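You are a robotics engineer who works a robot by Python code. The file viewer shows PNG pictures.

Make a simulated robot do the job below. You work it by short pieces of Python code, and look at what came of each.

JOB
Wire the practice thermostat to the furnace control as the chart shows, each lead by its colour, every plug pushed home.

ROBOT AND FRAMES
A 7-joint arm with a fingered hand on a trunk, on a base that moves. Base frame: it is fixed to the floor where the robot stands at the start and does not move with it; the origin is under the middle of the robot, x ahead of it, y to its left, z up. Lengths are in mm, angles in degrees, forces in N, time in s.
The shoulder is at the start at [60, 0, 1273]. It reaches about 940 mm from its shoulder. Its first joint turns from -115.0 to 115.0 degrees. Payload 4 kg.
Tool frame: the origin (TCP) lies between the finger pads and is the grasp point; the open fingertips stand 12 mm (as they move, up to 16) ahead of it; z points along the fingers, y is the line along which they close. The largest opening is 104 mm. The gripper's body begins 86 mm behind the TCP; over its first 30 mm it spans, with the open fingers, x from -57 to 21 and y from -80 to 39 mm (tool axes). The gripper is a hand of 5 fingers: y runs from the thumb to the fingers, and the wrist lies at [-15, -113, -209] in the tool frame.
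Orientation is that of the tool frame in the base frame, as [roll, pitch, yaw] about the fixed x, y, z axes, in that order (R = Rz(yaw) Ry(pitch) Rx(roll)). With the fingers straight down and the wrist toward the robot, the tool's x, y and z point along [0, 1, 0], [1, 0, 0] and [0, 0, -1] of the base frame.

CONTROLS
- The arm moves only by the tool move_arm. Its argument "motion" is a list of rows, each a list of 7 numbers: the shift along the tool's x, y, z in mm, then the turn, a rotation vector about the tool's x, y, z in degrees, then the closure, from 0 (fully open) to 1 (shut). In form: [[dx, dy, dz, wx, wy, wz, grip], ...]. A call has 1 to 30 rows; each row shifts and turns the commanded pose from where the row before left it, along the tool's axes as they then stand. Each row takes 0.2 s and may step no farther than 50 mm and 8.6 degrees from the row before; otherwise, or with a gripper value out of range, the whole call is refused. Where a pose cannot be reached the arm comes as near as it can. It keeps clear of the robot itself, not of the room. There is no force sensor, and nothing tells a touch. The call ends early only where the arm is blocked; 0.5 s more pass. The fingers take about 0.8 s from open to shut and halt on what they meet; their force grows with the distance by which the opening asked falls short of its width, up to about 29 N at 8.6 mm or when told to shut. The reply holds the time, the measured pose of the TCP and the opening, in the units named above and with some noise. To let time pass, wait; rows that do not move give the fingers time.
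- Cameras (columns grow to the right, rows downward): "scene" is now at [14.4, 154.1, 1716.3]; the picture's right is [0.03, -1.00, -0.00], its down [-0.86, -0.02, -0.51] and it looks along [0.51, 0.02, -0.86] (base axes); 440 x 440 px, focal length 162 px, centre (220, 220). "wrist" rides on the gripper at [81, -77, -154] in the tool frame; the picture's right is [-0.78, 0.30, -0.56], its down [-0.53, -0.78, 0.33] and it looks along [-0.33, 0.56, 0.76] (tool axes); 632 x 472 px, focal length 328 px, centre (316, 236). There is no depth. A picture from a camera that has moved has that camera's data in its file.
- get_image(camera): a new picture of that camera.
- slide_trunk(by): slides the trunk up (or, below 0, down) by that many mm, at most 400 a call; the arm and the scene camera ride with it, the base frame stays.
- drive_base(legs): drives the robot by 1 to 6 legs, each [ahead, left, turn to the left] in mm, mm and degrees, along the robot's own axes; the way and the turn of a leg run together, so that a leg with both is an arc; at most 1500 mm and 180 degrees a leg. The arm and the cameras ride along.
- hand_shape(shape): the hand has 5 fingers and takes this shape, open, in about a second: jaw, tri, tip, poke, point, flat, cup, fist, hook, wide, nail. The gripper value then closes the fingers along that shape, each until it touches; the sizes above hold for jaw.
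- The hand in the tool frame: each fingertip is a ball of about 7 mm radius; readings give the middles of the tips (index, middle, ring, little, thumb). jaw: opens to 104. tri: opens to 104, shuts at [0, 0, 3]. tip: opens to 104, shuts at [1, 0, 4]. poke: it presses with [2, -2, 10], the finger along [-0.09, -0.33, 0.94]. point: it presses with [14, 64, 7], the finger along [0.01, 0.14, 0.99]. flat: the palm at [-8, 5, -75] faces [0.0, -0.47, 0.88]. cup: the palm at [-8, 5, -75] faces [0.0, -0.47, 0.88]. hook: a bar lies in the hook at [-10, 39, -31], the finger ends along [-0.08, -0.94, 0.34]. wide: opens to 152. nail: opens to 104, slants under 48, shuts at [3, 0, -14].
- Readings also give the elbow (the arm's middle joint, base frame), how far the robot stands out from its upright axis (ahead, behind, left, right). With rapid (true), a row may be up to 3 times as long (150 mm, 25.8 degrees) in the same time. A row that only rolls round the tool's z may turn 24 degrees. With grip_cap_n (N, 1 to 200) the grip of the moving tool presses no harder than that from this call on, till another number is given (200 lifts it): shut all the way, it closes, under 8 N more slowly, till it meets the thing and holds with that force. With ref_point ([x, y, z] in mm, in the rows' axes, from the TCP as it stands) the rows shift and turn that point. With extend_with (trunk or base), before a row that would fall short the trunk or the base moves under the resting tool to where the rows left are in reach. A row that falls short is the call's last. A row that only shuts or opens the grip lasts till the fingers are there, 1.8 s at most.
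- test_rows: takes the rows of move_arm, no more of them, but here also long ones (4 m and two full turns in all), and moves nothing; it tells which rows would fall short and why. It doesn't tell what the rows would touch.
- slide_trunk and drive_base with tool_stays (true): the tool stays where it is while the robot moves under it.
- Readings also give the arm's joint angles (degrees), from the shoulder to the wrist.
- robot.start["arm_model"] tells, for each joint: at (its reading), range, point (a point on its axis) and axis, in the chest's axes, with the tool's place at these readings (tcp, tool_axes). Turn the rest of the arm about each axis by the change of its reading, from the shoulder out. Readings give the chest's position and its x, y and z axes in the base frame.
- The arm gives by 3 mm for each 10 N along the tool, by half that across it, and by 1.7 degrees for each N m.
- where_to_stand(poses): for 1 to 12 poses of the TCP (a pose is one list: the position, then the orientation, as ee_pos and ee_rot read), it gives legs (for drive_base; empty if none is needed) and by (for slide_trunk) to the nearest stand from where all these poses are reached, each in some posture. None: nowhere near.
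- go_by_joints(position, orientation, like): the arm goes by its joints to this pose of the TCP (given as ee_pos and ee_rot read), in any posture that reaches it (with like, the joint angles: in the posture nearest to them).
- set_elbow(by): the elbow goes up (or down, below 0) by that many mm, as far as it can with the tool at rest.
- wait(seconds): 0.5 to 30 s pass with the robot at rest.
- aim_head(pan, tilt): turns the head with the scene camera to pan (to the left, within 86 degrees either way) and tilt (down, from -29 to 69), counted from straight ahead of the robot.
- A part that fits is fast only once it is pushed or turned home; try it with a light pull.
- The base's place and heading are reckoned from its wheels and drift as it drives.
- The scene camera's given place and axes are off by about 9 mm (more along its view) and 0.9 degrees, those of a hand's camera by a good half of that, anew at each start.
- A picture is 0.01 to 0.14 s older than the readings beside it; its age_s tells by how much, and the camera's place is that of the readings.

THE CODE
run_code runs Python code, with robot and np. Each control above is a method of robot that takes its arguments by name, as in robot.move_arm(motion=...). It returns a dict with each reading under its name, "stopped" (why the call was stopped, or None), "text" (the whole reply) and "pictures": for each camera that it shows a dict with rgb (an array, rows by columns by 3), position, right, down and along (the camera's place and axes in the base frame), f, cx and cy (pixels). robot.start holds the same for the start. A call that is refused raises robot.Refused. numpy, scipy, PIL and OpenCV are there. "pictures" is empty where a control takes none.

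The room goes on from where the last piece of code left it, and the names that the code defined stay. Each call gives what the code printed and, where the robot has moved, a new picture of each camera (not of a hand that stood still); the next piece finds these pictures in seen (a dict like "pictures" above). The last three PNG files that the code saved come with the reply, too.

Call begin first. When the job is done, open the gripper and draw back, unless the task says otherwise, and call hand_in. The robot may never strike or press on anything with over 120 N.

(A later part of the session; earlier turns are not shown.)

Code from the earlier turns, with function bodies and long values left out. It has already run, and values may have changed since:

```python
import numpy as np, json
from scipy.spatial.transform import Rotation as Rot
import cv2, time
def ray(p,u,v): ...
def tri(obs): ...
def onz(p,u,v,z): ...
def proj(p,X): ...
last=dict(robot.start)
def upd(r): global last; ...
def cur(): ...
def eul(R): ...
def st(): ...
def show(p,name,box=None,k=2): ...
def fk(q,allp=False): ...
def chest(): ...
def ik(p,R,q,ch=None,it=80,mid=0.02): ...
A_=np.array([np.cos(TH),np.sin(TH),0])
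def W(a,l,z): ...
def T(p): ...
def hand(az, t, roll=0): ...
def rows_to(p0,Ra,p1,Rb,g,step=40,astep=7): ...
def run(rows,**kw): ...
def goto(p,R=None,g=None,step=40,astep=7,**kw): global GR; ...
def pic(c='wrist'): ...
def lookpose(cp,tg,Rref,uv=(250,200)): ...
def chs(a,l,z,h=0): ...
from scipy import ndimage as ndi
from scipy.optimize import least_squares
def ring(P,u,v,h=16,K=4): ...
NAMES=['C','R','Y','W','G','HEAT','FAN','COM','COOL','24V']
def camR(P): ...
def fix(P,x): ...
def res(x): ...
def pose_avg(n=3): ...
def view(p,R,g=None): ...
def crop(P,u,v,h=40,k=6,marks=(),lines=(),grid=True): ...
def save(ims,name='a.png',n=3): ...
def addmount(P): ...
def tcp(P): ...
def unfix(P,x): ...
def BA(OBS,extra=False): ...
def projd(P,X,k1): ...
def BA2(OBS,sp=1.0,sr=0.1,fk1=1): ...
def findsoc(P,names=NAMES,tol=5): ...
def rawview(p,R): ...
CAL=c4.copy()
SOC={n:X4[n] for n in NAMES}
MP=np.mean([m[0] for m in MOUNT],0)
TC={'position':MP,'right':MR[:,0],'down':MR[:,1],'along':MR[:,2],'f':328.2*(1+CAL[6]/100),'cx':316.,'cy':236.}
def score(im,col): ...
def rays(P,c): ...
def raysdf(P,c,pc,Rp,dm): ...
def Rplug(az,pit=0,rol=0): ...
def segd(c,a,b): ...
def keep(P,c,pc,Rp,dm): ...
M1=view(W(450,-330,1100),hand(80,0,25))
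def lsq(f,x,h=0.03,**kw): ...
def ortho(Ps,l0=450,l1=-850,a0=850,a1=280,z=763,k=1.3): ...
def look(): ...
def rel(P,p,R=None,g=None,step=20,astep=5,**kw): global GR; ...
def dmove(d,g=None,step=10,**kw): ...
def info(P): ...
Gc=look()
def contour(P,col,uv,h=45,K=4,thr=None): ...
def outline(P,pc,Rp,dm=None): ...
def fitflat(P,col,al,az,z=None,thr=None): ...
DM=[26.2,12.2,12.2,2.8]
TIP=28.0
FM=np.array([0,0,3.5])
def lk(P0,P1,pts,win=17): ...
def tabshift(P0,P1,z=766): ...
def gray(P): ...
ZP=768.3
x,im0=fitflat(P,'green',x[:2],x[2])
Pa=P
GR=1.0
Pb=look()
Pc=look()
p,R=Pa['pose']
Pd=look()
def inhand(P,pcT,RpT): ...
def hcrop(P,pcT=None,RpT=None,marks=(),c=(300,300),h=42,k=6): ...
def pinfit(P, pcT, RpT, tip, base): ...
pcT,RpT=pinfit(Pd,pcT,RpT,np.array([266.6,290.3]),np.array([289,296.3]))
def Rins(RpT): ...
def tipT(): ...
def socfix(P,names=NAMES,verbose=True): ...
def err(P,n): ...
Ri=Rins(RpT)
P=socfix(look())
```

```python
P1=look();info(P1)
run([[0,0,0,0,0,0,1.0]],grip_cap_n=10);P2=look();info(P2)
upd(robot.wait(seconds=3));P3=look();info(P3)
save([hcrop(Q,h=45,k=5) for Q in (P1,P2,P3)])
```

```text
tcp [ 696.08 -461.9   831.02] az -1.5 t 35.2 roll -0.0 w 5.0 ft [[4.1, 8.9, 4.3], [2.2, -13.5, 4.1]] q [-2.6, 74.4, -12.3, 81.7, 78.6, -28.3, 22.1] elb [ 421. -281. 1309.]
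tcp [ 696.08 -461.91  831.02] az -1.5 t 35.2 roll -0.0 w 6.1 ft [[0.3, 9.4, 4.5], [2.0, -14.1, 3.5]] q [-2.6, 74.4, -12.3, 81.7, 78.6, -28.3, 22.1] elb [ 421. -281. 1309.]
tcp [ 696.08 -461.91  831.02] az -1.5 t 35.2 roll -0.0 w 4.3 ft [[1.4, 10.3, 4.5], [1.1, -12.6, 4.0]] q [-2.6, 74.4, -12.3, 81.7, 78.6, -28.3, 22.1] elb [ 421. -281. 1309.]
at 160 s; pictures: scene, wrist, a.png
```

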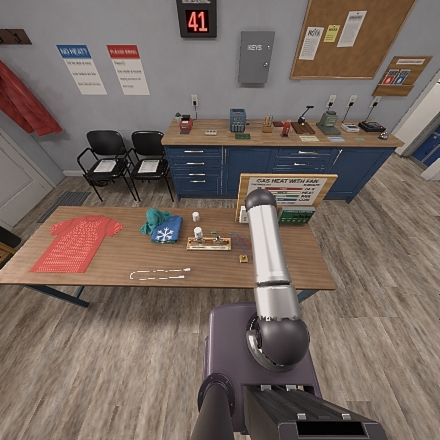

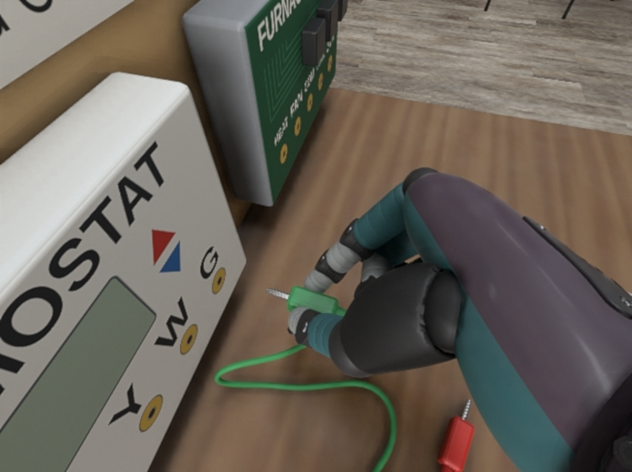

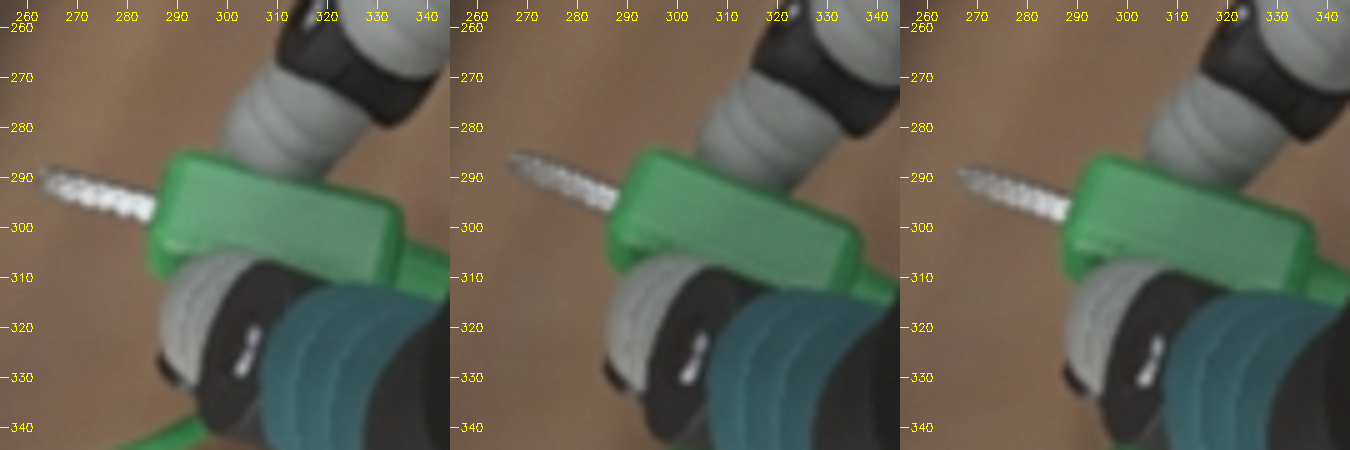

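```python
def series(n=6,dt=0.5):
    ims=[]
    for i in range(n):
        upd(robot.wait(seconds=dt));Q=pic();ims.append(crop(Q,298,300,h=40,k=3));print(last['time_s'],last['width'],last['fingertips'][0],last['fingertips'][4])
    return ims
ims=series()
run([[0,0,0,0,0,0,1.0]],grip_cap_n=6);ims+=series()
save(ims,n=6)
```

```text
160.8 4.3 [1.4, 10.3, 4.5] [1.1, -12.6, 4.0]
161.3 4.3 [1.4, 10.3, 4.5] [1.1, -12.6, 4.0]
161.9 4.3 [1.4, 10.3, 4.5] [1.1, -12.6, 4.0]
162.4 4.3 [1.4, 10.3, 4.5] [1.1, -12.6, 4.0]
162.9 4.3 [1.4, 10.3, 4.5] [1.1, -12.6, 4.0]
163.4 4.3 [1.4, 10.3, 4.5] [1.1, -12.6, 4.0]
164.6 6.6 [0.5, 9.8, 3.9] [1.0, -14.2, 2.6]
165.1 6.6 [0.5, 9.8, 3.9] [1.0, -14.2, 2.6]
165.6 6.6 [0.5, 9.8, 3.9] [1.0, -14.2, 2.6]
166.2 6.6 [0.5, 9.8, 3.9] [1.0, -14.2, 2.6]
166.7 6.6 [0.5, 9.8, 3.9] [1.0, -14.2, 2.6]
167.2 6.6 [0.5, 9.8, 3.9] [1.0, -14.2, 2.6]
at 167 s; pictures: scene, wrist, a.png
```

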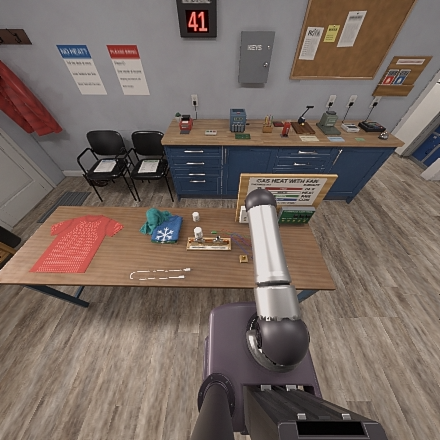

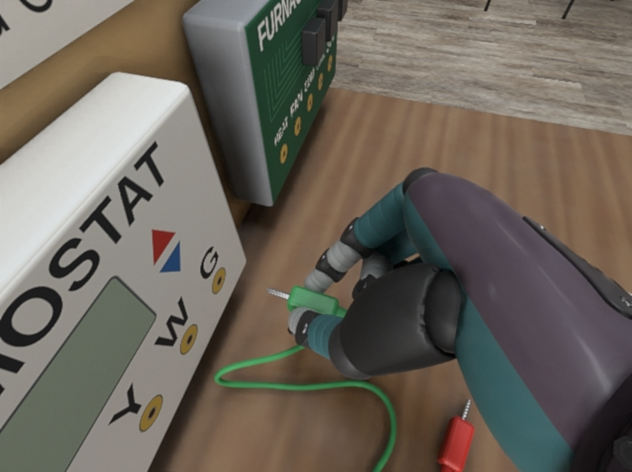

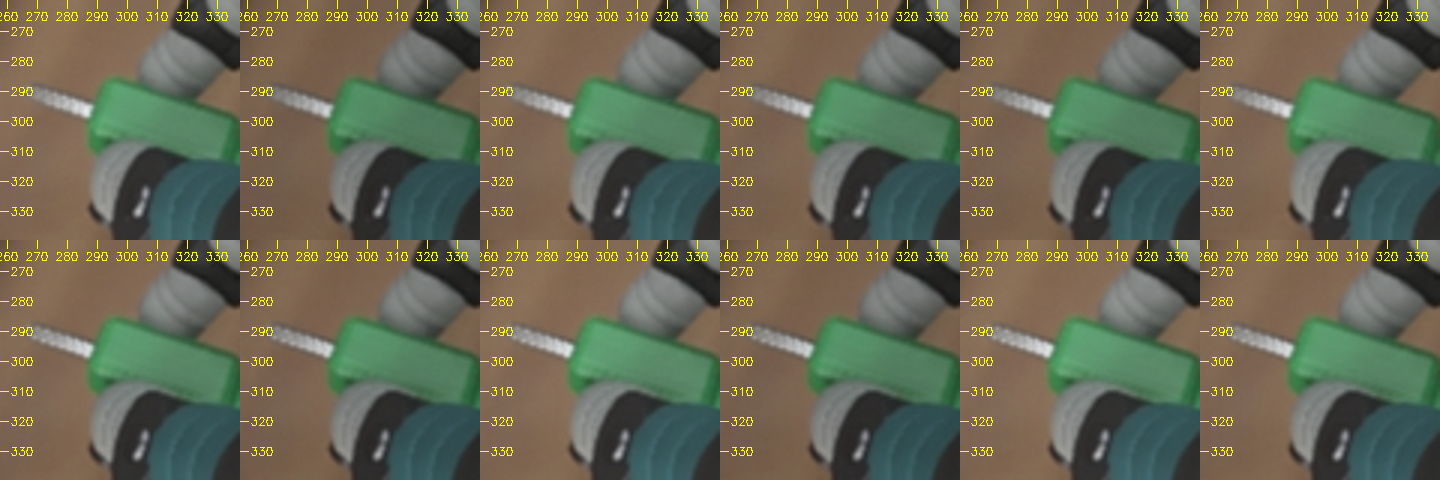

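```python
OCC=np.array([(286,314),(291,305),(303,302),(318,306),(345,307),(360,345),(283,345)],np.float32)
def pinfind(P,pcT,RpT):
    a=proj(TC,pcT+RpT[:,0]*TIP);b=proj(TC,pcT+RpT[:,0]*15);u=(a-b)/np.linalg.norm(a-b);n=np.array([-u[1],u[0]]);Ln=np.linalg.norm(a-b)
    s_,t_=np.meshgrid(np.arange(0,Ln+10,0.25),np.arange(-14,14.01,0.25));xy=(b+s_[...,None]*u+t_[...,None]*n).astype(np.float32)
    im=cv2.remap(P['rgb'].astype(np.float32),xy[...,0],xy[...,1],cv2.INTER_CUBIC)
    g=(im[...,2]+5)/(im[...,0]+5);g=ndi.gaussian_filter(g,1.5);bg=np.median(g);hi=np.percentile(g[:,16:56],95)
    m=g>(bg+hi)/2;m[:,:12]=0;lab,k=ndi.label(m);i=1+np.argmax(ndi.sum(m,lab,range(1,k+1)));m=lab==i
    S,Tt=s_[m],t_[m];e=S.max();k=S<e-2;c=np.polyfit(S[k],Tt[k],1)
    return b+e*u+np.polyval(c,e)*n, b+np.polyval(c,0)*n
def fithand(P,col,pcT,RpT,pin=None,sp=(1,1,.6),sr=(4,2,4),thr=None):
    tip,base=pin if pin is not None else pinfind(P,pcT,RpT)
    Q=dict(TC);Q['rgb']=P['rgb'];c0=contour(Q,col,proj(Q,pcT),thr=thr);c0=c0[[cv2.pointPolygonTest(OCC,tuple(map(float,p)),False)<0 for p in c0]]
    G=lambda x:(pcT+RpT@x[:3],RpT@Rot.from_rotvec(np.radians(x[3:6])).as_matrix())
    x=np.zeros(7)
    for it in range(3):
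        c=keep(Q,c0,*G(x),DM)
        def f(x):
            pc,Rp=G(x);a=proj(Q,pc+Rp[:,0]*TIP);b=proj(Q,pc+Rp[:,0]*15);n=(a-b)/np.linalg.norm(a-b);n=np.array([-n[1],n[0]])
            return np.r_[(raysdf(Q,c,pc,Rp,DM)-x[6])/0.45,(a-tip)/0.35,(b-base)@n/0.35,x[:3]/np.array(sp),x[3:6]/np.array(sr),(x[6]-0.1)/0.2]
        o=lsq(f,x,loss='soft_l1');x=o.x
    print('inhand d',x,'n',len(c),'sd %.2f'%(o.fun[:len(c)].std()*.45),'pin',tip,base,o.fun[len(c):len(c)+3]*.35)
    return G(x)
run([[0,0,0,0,0,0,1.0]],grip_cap_n=10);P=socfix(look())
pc0,Rp0=pcT.copy(),RpT.copy()
print(fithand(Pd,'green',pc0,Rp0)[0])
pcT,RpT=fithand(P,'green',pc0,Rp0);im0=hcrop(P,pcT,RpT,h=45,k=6);e=err(P,'G')
Ri=Rins(RpT);rel(P,SOC['G']-5*A_-Ri@tipT(),Ri,step=8);P=socfix(look());e=err(P,'G')
save([im0,hcrop(P,pcT,RpT,c=(280,295),h=45,k=6,marks=[proj(P,SOC['G'])])])
```

```text
socfix ['Y', 'W', 'G', 'HEAT', 'FAN', 'COM', 'COOL', '24V'] [ 0.32  0.31 -0.9 ] px 0.21
inhand d [ 0.33  0.27  0.04 -1.08  0.6  -1.25  0.44] n 61 sd 0.18 pin [266.62 289.75] [288.01 295.89] [-0.29  0.04 -0.16]
[-0.95 -0.87  3.78]
inhand d [ 0.45  1.25 -0.06  0.92  0.05 -3.83  0.51] n 62 sd 0.16 pin [266.46 289.39] [287.8  296.65] [-0.1  -0.17  0.12]
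tip- G [-29.08  -2.37   0.54] yaw -4.0 pitch -0.3
socfix ['Y', 'W', 'G', 'HEAT', 'FAN', 'COM', '24V'] [ 0.39 -0.2   0.25] px 0.12
tip- G [-6.7   1.69  0.78] yaw -0.0 pitch 0.0
at 170 s; pictures: scene, wrist, a.png
```

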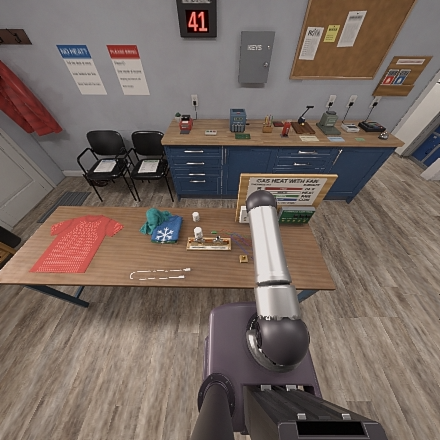

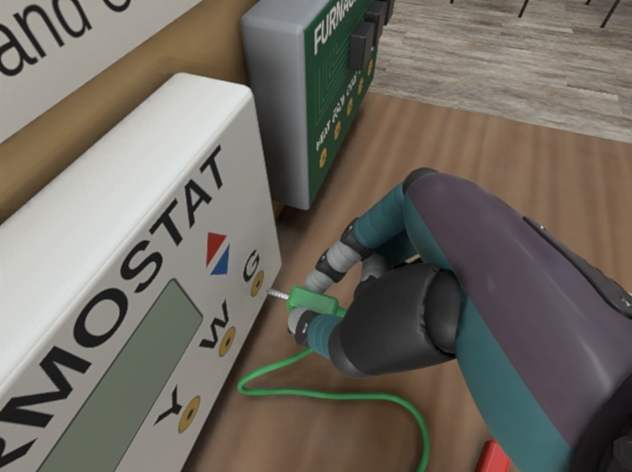

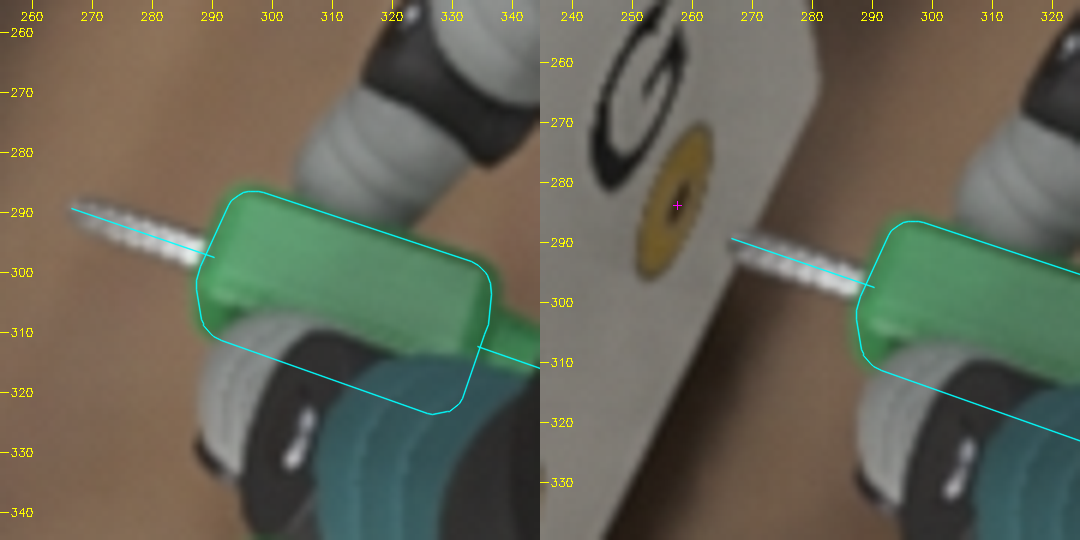

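```python
def servo(P,n,d=-2.0,tol=0.35,N=5):
    e=err(P,n)
    for i in range(N):
        w=np.array([d,0,0])-e
        if abs(w[0])<0.8 and np.hypot(w[1],w[2])<tol: break
        dmove(w,step=5);P=socfix(look(),verbose=False);e=err(P,n)
    return P
P=servo(P,'G')
save([hcrop(P,pcT,RpT,c=(280,295),h=45,k=6,marks=[proj(P,SOC['G'])]),hcrop(P,c=(280,295),h=45,k=6)])
```

```text
tip- G [-6.7   1.69  0.78] yaw -0.0 pitch 0.0
tip- G [-2.16  0.41  0.32] yaw 0.1 pitch 0.0
tip- G [-2.13 -0.19 -0.34] yaw 0.1 pitch -0.0
tip- G [-0.79  0.16 -0.43] yaw 0.1 pitch -0.0
tip- G [-2.7  -0.48 -0.05] yaw 0.0 pitch 0.1
tip- G [-1.64 -0.09  0.09] yaw -0.0 pitch -0.0
at 177 s; pictures: scene, wrist, a.png
```

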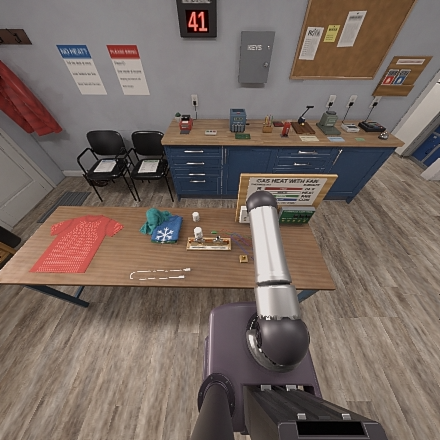

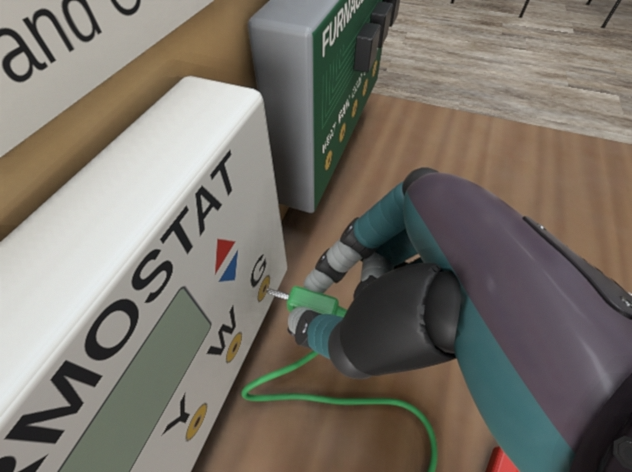

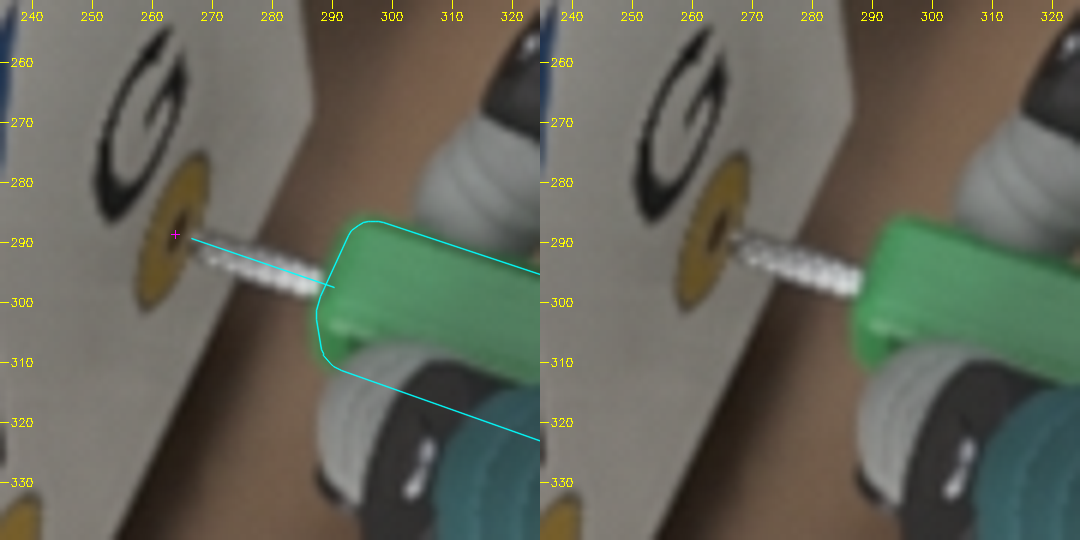

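```python
USED=set()
def others(n): return [m for m in NAMES if m!=n and m not in USED]
def push(P,n,steps,corr=0.5):
    ims=[]
    for d in steps:
        e=T(P['pose'][0]+P['pose'][1]@tipT()-SOC[n])
        dmove((d,-e[1]*corr,-e[2]*corr),step=2);P=socfix(look(),others(n),verbose=False);err(P,n);print('   w',P['w'],P['ft'][[0,4]].tolist())
        ims.append(hcrop(P,pcT,RpT,c=(295,297),h=45,k=5,marks=[proj(P,SOC[n])]))
    return P,ims
P,ims=push(P,'G',[2.5,2.5,2.5]);save(ims)
```

```text
tip- G [ 0.83  0.77 -0.04] yaw -0.0 pitch -0.0
   w 6.1 [[0.9, 9.9, 3.9], [1.0, -14.2, 2.6]]
tip- G [2.78 0.14 0.73] yaw 0.0 pitch -0.1
   w 6.1 [[0.9, 9.9, 3.9], [2.1, -12.2, 3.2]]
tip- G [ 4.43 -1.35 -0.42] yaw 0.0 pitch 0.0
   w 6.7 [[0.9, 9.9, 3.9], [2.1, -13.8, 2.3]]
at 181 s; pictures: scene, wrist, a.png
```

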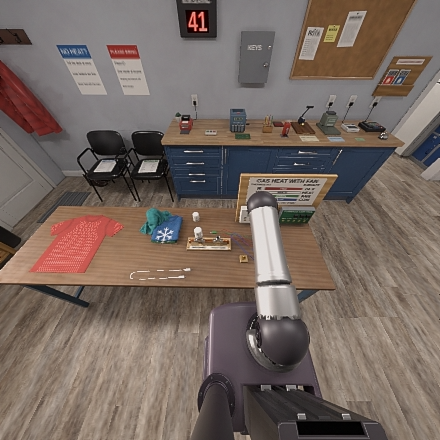

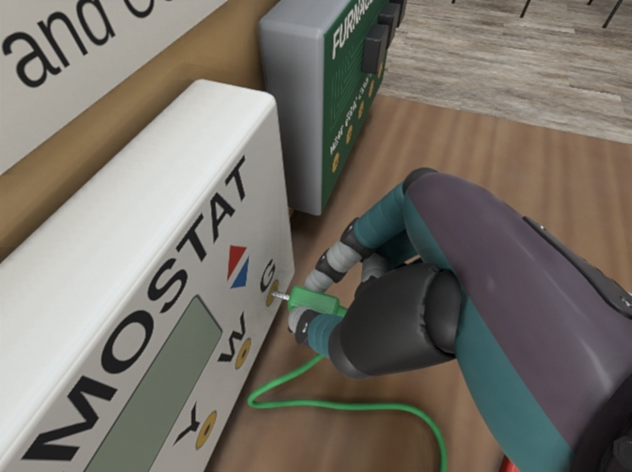

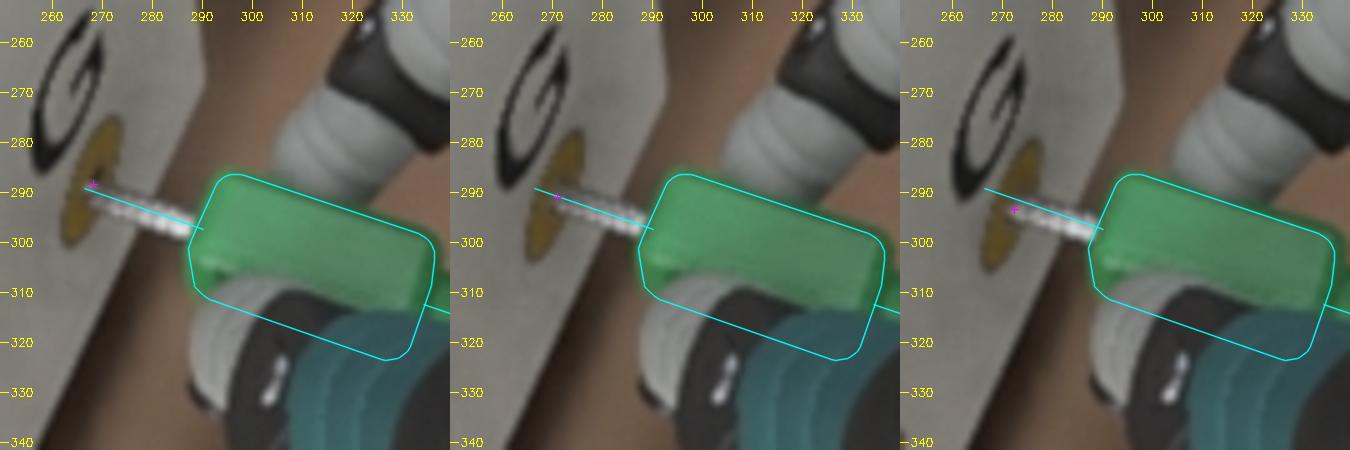

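```python
P,ims=push(P,'G',[3.5,3.5,3.5],corr=0.6);save(ims)
```

```text
tip- G [ 7.94 -0.68  0.03] yaw -0.1 pitch -0.1
   w 6.7 [[2.1, 9.6, 3.6], [2.3, -13.3, 2.3]]
tip- G [ 9.6  -0.6   0.18] yaw 0.1 pitch -0.1
   w 6.7 [[2.1, 8.4, 3.9], [2.3, -13.3, 2.3]]
tip- G [11.83 -0.56 -0.57] yaw -0.1 pitch -0.2
   w 7.2 [[2.1, 8.4, 3.9], [1.6, -13.3, 3.2]]
at 185 s; pictures: scene, wrist, a.png
```

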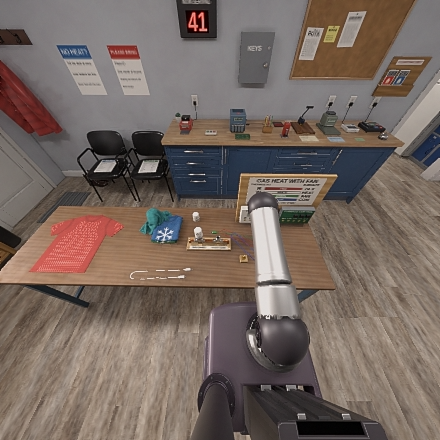

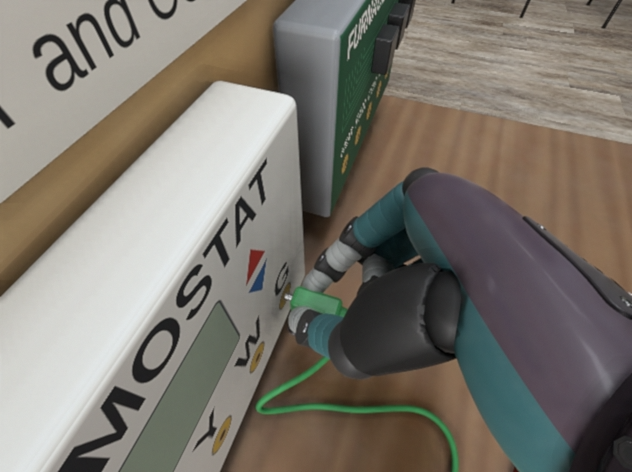

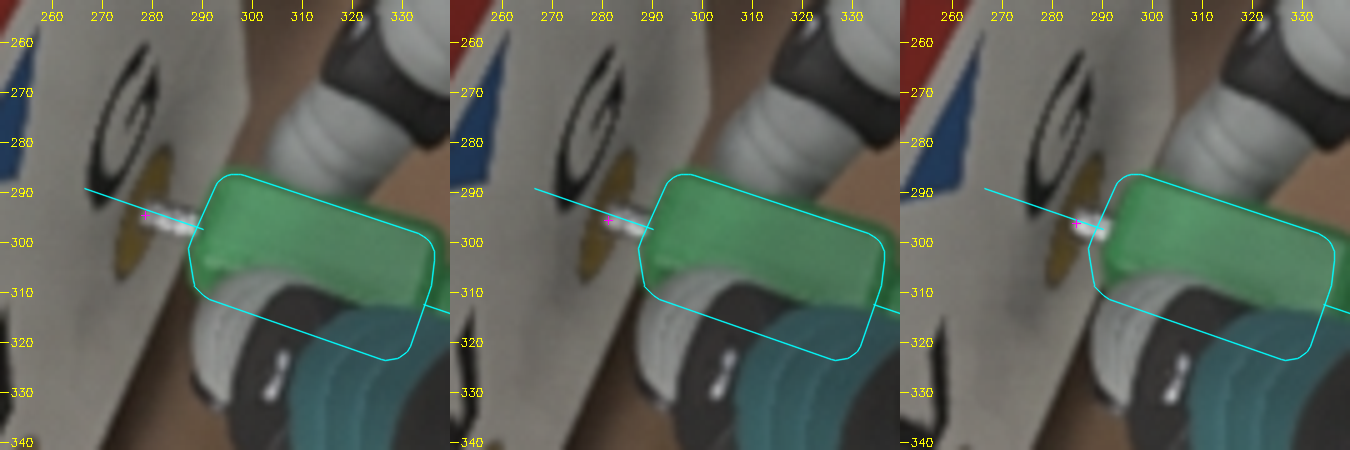

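```python
run([[0,0,0,0,0,0,1.0]],grip_cap_n=22)
P,ims=push(P,'G',[2.5,2.5,2.5],corr=0.3);save(ims)
```

```text
tip- G [15.61  0.81 -0.31] yaw 0.0 pitch -0.2
   w 5.3 [[1.2, 9.6, 4.6], [1.4, -11.8, 3.5]]
tip- G [16.74  0.27 -0.47] yaw 0.1 pitch -0.3
   w 5.3 [[1.2, 9.6, 4.6], [1.4, -11.8, 3.5]]
tip- G [17.32  0.37 -0.56] yaw -0.1 pitch -0.3
   w 5.3 [[1.2, 9.6, 4.6], [1.9, -11.9, 3.4]]
at 189 s; pictures: scene, wrist, a.png
```

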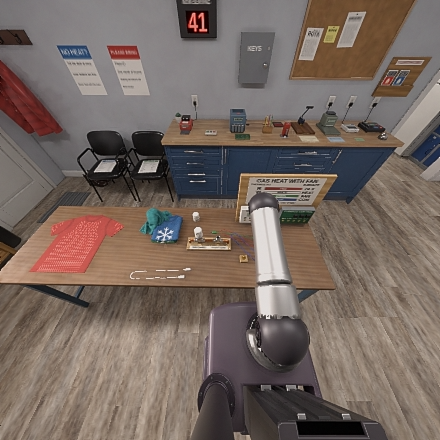

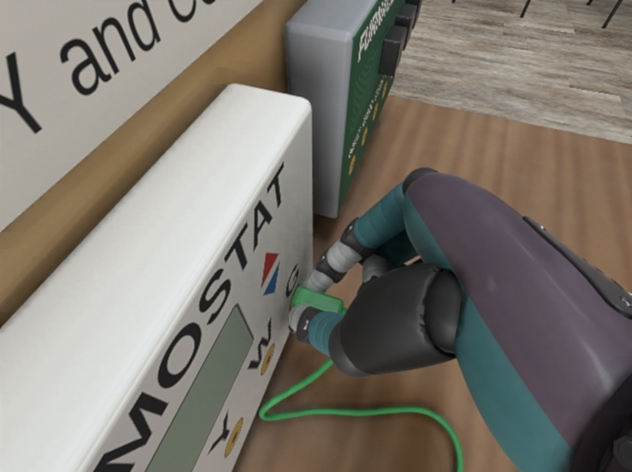

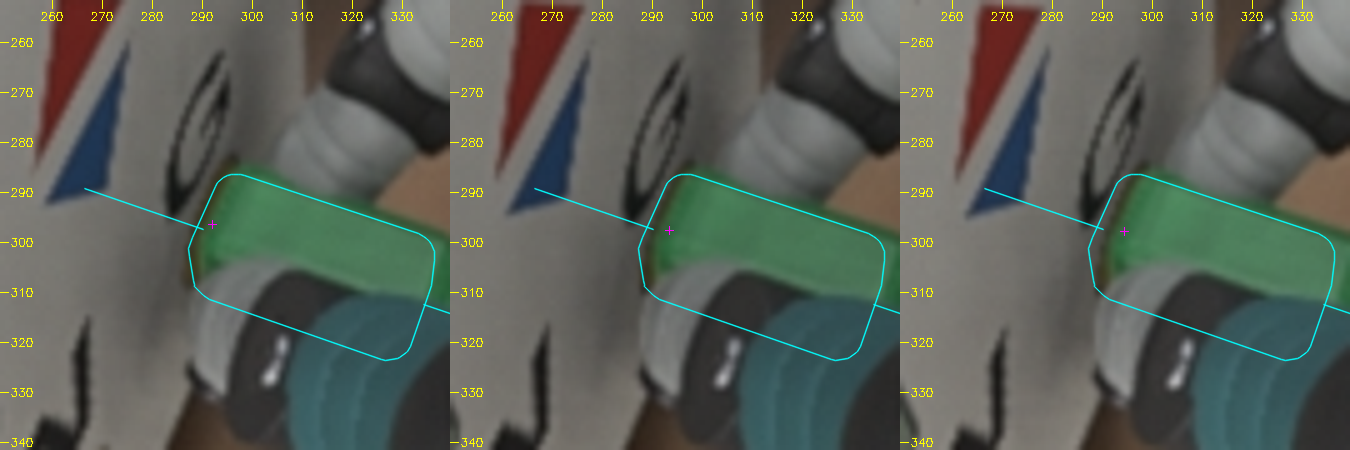

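```python
def release(back=3.5,g=0.82):
    global GR
    dmove((-back,0,0),step=4);GR=g;run([[0,0,0,0,0,0,g]],grip_cap_n=10);Q=look();print('open',Q['w'],Q['ft'][[0,4]].tolist())
    dmove((-8,0,22),step=8);dmove((-30,0,10),step=15);return Q
Q=release();USED.add('G');P=socfix(look(),others('G'))
def seated(P,n,col,thr=None):
    pc=SOC[n]-13*A_;x=np.zeros(5);c0=contour(P,col,proj(P,pc),thr=thr)
    G=lambda x:(pc+x[0]*A_,Rplug(x[1],x[2],x[3]))
    for it in range(3):
        c=keep(P,c0,*G(x),DM)
        o=lsq(lambda x:np.r_[(raysdf(P,c,*G(x),DM)-x[4])/0.3,x[1:3]/1.5,x[3]/15,(x[4]-.2)/.3],x,loss='soft_l1');x=o.x
    print(n,col,'gap %.2f'%-x[0],x[1:],'n',len(c),'sd %.2f'%(o.fun[:-4].std()*.3))
    return crop(P,*proj(P,pc),h=42,k=6,lines=outline(P,*G(x)))
im=seated(P,'G','green')
save([hcrop(Q),im,crop(P,*proj(P,SOC['G']-13*A_),h=42,k=6)])
```

```text
open 18.6 [[-0.2, 16.6, 3.7], [-0.5, -16.5, 2.6]]
socfix ['Y', 'W', 'HEAT', 'FAN', 'COM', '24V'] [ 0.18  0.17 -0.73] px 0.05
G green gap 0.52 [0.28 0.65 1.14 0.62] n 90 sd 0.16
at 195 s; pictures: scene, wrist, a.png
```

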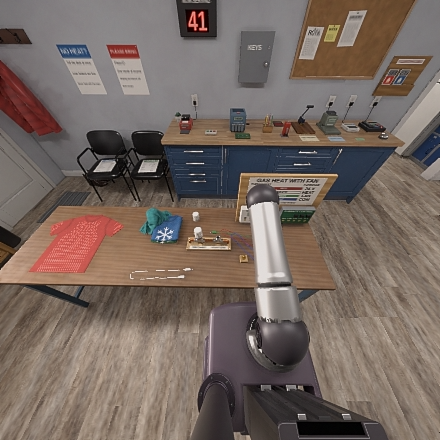

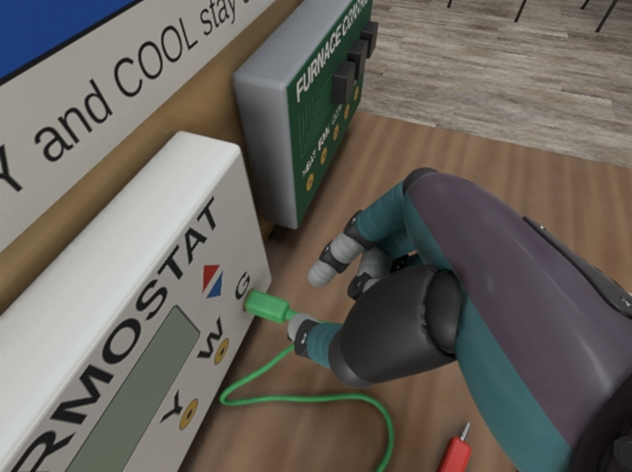

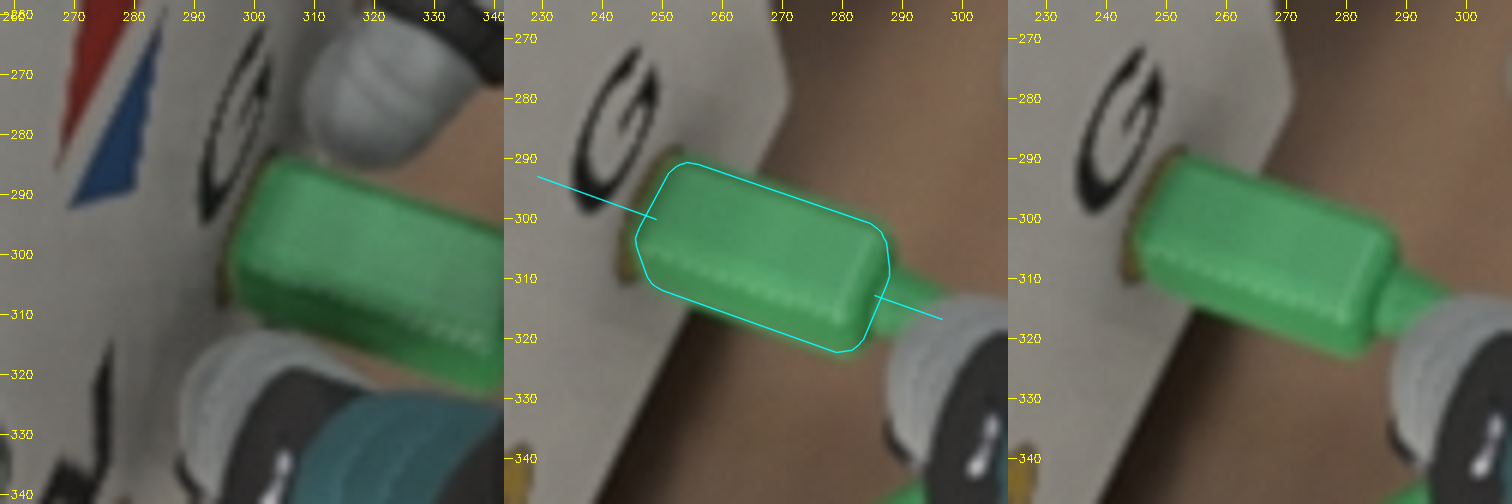

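```python
print('valve top',T(tri([(M1,128,71),(Gc,167,462)])[0]),tri([(M1,128,71),(Gc,167,462)])[1])
goto(W(660,-400,900),hand(20,35),g=0.72,step=25)
goto(W(690,-220,900),hand(88,35),step=25,astep=6)
goto(W(690,-135,830),hand(88,35),step=20)
P=look();info(P);x,im=fitflat(P,'green',(690,-106),88)
```

```text
valve top [ 604.45 -131.42  825.74] [0.47, 0.47]
tcp [ 688.36 -134.88  830.99] az 88.1 t 35.0 roll -0.2 w 26.8 ft [[0.0, 21.2, 4.2], [0.1, -23.3, 3.1]] q [15.3, 77.9, 26.8, 81.1, -43.4, -15.3, 43.0] elb [ 416. -388. 1284.]
fit green [ 690.33 -105.53   87.59] n 71 mean -0.26 sd 0.45
at 202 s; pictures: scene, wrist
```

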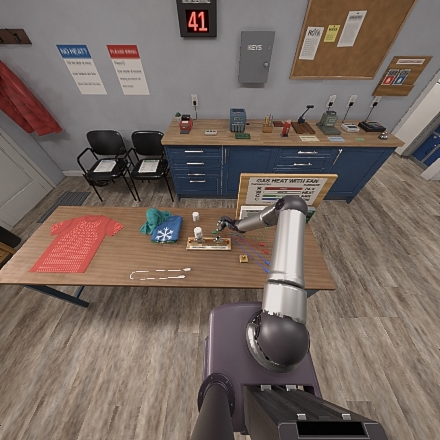

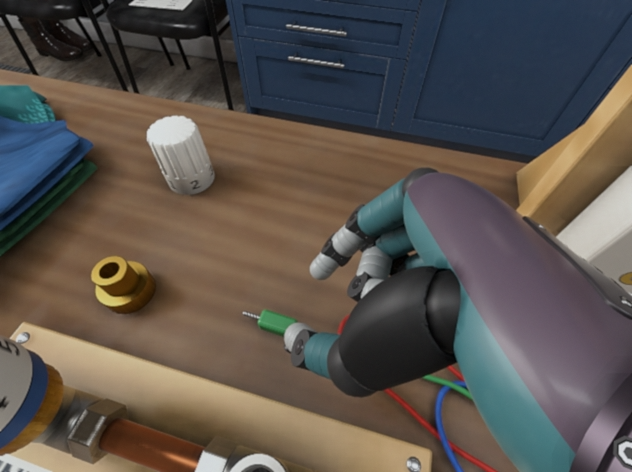

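```python
def approach(P,col,x,t=35,flip=0,levels=(795,777,770.3),thr=None,along=0):
    ims=[]
    for z in levels:
        Rg=hand(x[2]+flip,t);d=Rplug(x[2])[:,0]*along
        rel(P,W(x[0],x[1],z)+d-Rg@FM,Rg,step=10);P=look()
        if z<790 or z>812: x,im=fitflat(P,col,x[:2],x[2],thr=thr);ims.append(im)
        if last['stopped']: break
    for i in range(2):
        p,R=P['pose'];e=T(W(x[0],x[1],levels[-1])+d-(p+R@FM));print('to go',e)
        if np.abs(e).max()<1.0 or i==1: break
        dmove(e);P=look();x,im=fitflat(P,col,x[:2],x[2],thr=thr)
    info(P);return P,x,im
def grab(P,x,col,lift=40,thr=None,fit=True):
    global GR,pcT,RpT
    p,R=P['pose'];pcT=R.T@(W(x[0],x[1],ZP)-p);RpT=R.T@Rplug(x[2]);print('plug in tool',pcT)
    GR=1.0;run([[0,0,0,0,0,0,1.0]],grip_cap_n=6);run([[0,0,0,0,0,0,1.0]],grip_cap_n=10);Pc=look()
    dmove((0,0,lift),step=8);Pd=look();info(Pd)
    if fit:
        try: pcT,RpT=fithand(Pd,col,pcT,RpT,thr=thr)
        except Exception as e: print('fit failed',e)
    save([hcrop(P,k=5),hcrop(Pc,k=5),hcrop(Pd,pcT,RpT,k=5)]);return Pd
P,x,im=approach(P,'green',x)
P=grab(P,x,'green')
```

```text
fit green [ 689.78 -105.4    87.61] n 99 mean -0.01 sd 0.17
fit green [ 689.78 -105.18   87.51] n 104 mean 0.11 sd 0.19
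to go [-0.35 -0.38 -0.35]
tcp [ 690.05 -106.81  773.52] az 87.7 t 35.0 roll 0.1 w 26.8 ft [[0.0, 21.2, 4.2], [0.1, -23.3, 3.1]] q [9.2, 86.0, 23.8, 73.4, -39.1, -18.4, 41.3] elb [ 430. -352. 1238.]
plug in tool [-1.67 -0.34  5.2 ]
tcp [ 690.49 -107.13  813.04] az 87.6 t 35.1 roll 0.1 w 8.0 ft [[1.4, 8.7, 4.1], [0.0, -12.8, 2.4]] q [9.7, 79.9, 24.0, 78.3, -37.2, -17.3, 41.3] elb [ 425. -356. 1274.]
inhand d [-0.43  1.23 -0.03 -2.66  0.74  1.43  0.42] n 59 sd 0.20 pin [266.31 292.94] [286.88 298.34] [-0.19 -0.   -0.23]
at 212 s; pictures: scene, wrist, a.png
```

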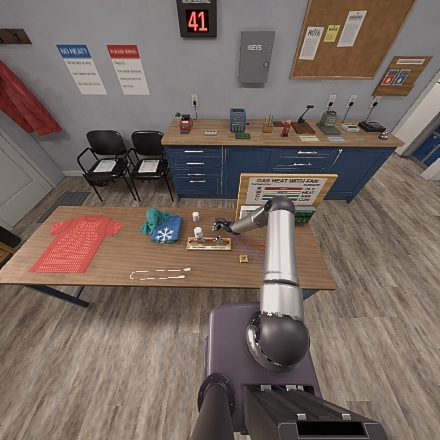

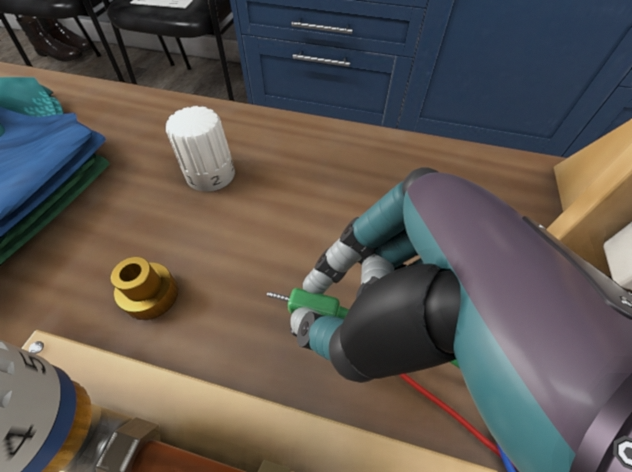

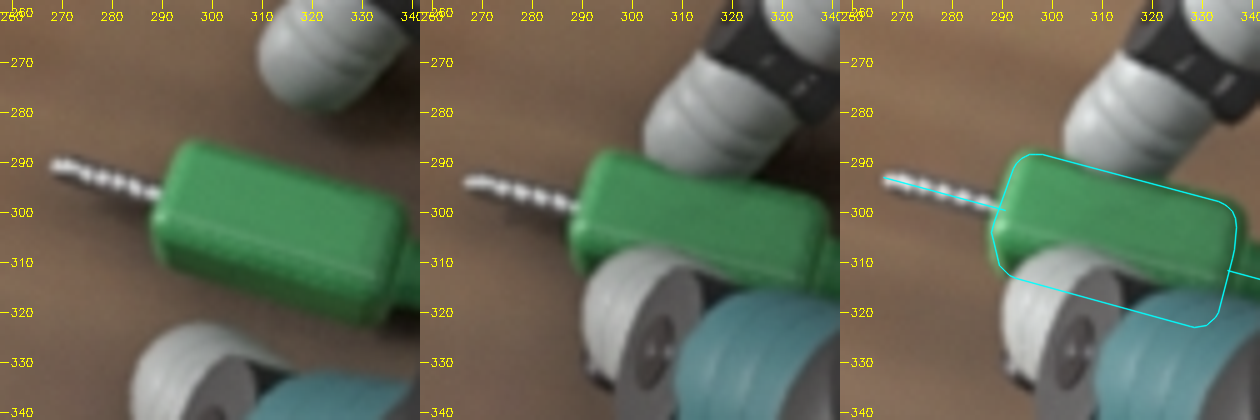

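```python
def front(n,col,d=30,thr=None,fit=True):
    global pcT,RpT
    Ri=Rins(RpT);goto(SOC[n]-d*A_-Ri@tipT(),Ri,step=20,astep=5)
    P=socfix(look(),others(None));info(P)
    if fit: pcT,RpT=fithand(P,col,pcT,RpT,thr=thr)
    err(P,n);return P,hcrop(P,pcT,RpT,h=45,k=5)
def near(P,n):
    Ri=Rins(RpT);rel(P,SOC[n]-7*A_-Ri@tipT(),Ri,step=8);P=socfix(look(),others(None));P=servo(P,n)
    return P,hcrop(P,pcT,RpT,c=(285,297),h=45,k=5,marks=[proj(P,SOC[n])])
def servo(P,n,d=-2.5,tol=0.45,N=5):
    e=err(P,n)
    for i in range(N):
        w=np.array([d,0,0])-e
        if abs(w[0])<1.2 and np.hypot(w[1],w[2])<tol: break
        dmove(w*0.85,step=5);P=socfix(look(),others(None),verbose=False);e=err(P,n)
    return P
goto(W(680,-150,880),hand(87,35),step=20)
goto(W(650,-400,900),hand(55,35),step=25)
goto(W(660,-590,870),hand(5,35),step=25,astep=6)
P,im0=front('FAN','green')
P,im1=near(P,'FAN');save([im0,im1])
```

```text
off by [0.47 3.08 1.2 ] 0.16448992593036527
socfix ['HEAT', 'FAN', 'COM', 'COOL', '24V'] [ 0.11  0.01 -0.88] px 0.02
tcp [ 696.74 -612.01  830.6 ] az -1.2 t 35.9 roll -0.0 w 9.3 ft [[1.4, 8.7, 4.1], [1.1, -13.2, 1.9]] q [7.2, 79.5, -24.9, 73.6, 56.9, -13.6, 40.7] elb [ 424. -341. 1273.]
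inhand d [-0.32  0.27 -0.01  0.1   0.6  -1.67  0.5 ] n 59 sd 0.19 pin [267.32 292.45] [287.43 298.55] [-0.24 -0.    0.03]
tip- FAN [-29.13   0.32  -0.43] yaw -1.7 pitch -0.4
socfix ['HEAT', 'FAN', 'COM', 'COOL', '24V'] [ 0.03  0.45 -0.37] px 0.05
tip- FAN [-7.79 -1.24 -1.1 ] yaw 0.1 pitch 0.0
tip- FAN [-3.61 -0.07  0.1 ] yaw 0.1 pitch -0.1
at 223 s; pictures: scene, wrist, a.png
```

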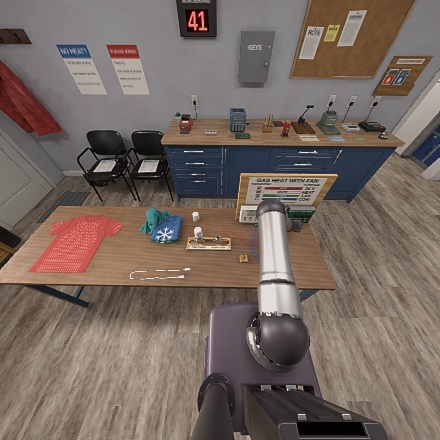

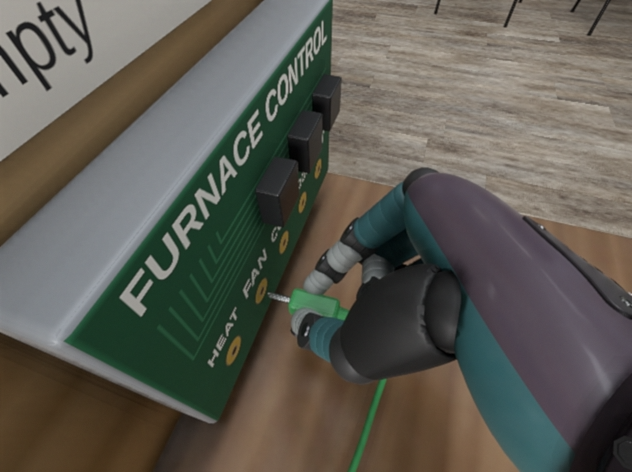

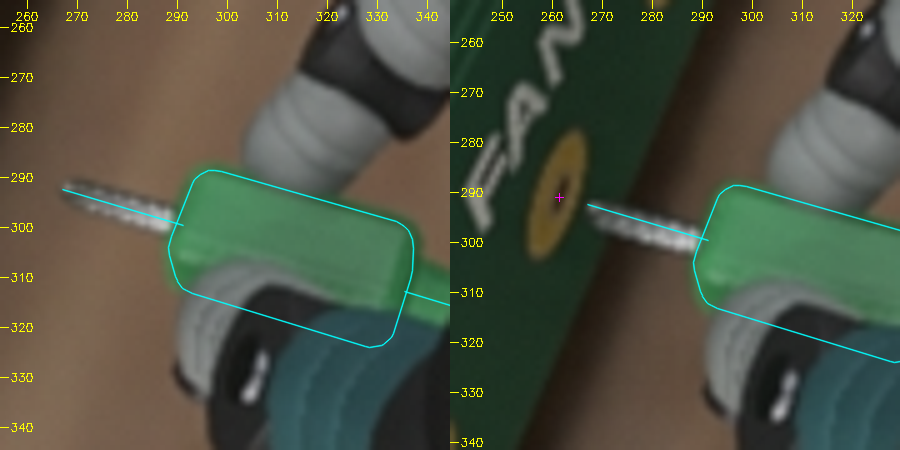

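```python
pcT=pcT+np.array([0,-0.5,0])
P,ims=push(P,'FAN',[3.5,3.5,3.5],corr=0.6);save(ims)
```

```text
tip- FAN [ 0.13 -0.02 -0.72] yaw 0.0 pitch -0.0
   w 9.3 [[1.4, 8.7, 4.1], [-0.2, -14.2, 3.3]]
tip- FAN [ 3.71 -0.76  0.8 ] yaw 0.0 pitch -0.1
   w 9.3 [[1.4, 8.7, 4.1], [-0.2, -14.2, 3.3]]
tip- FAN [ 7.9  -0.39  1.47] yaw 0.0 pitch -0.1
   w 9.4 [[1.4, 8.7, 4.1], [-0.2, -14.2, 3.3]]
at 227 s; pictures: scene, wrist, a.png
```

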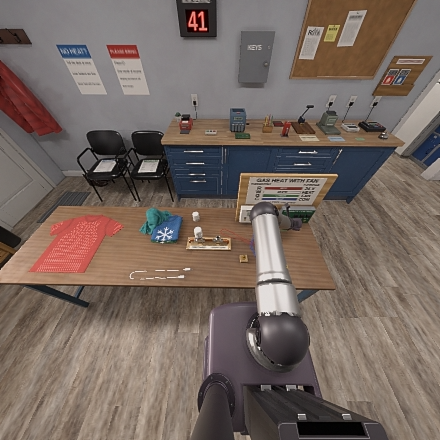

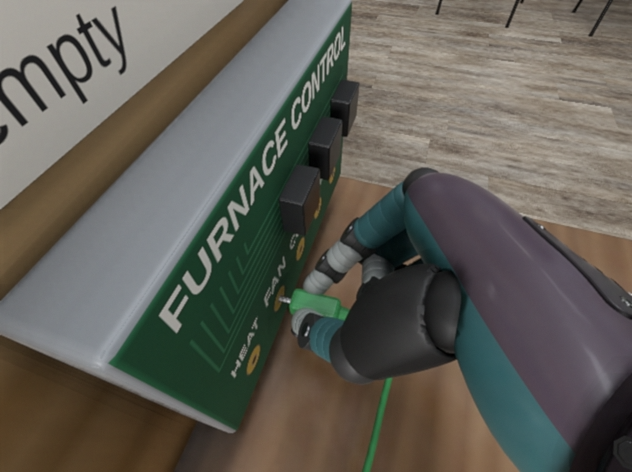

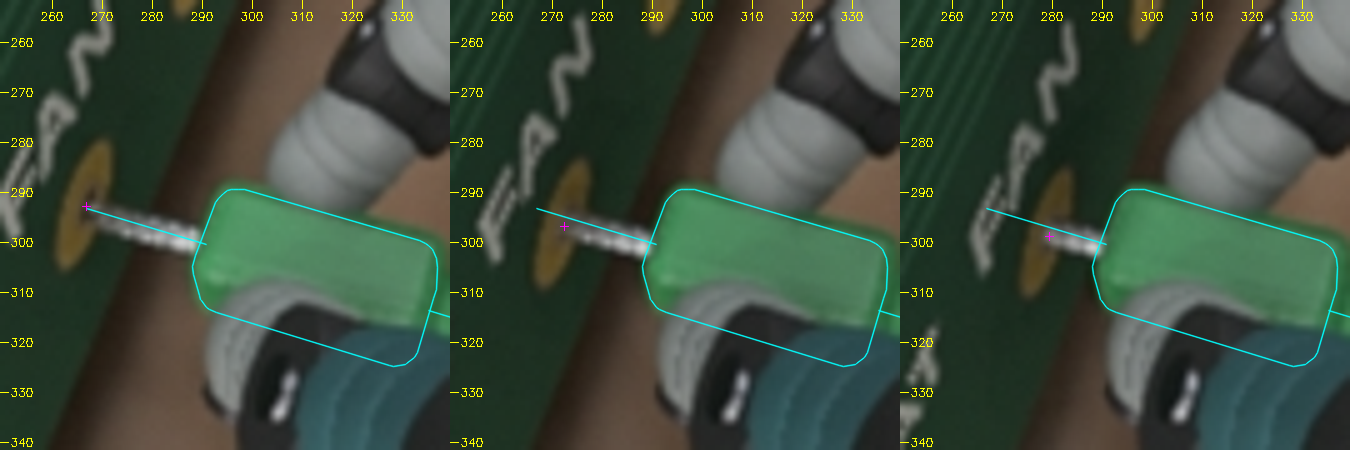

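```python
run([[0,0,0,0,0,0,1.0]],grip_cap_n=22)
P,ims=push(P,'FAN',[4,4,3,2.5],corr=0.4);save(ims[1:])
```

```text
tip- FAN [8.86 0.44 5.51] yaw -0.0 pitch -0.2
   w 7.1 [[0.8, 7.0, 4.5], [-1.0, -13.3, 3.4]]
tip- FAN [11.58 -0.91 -0.93] yaw -0.2 pitch -0.3
   w 7.3 [[0.0, 7.9, 3.6], [-1.0, -13.3, 3.4]]
tip- FAN [15.53 -0.35  0.15] yaw -0.1 pitch -0.2
   w 7.3 [[0.0, 7.9, 3.6], [-1.0, -13.4, 3.5]]
tip- FAN [16.07 -0.6  -0.37] yaw -0.2 pitch -0.3
   w 7.3 [[0.0, 7.9, 3.6], [-1.0, -13.4, 3.5]]
at 234 s; pictures: scene, wrist, a.png
```

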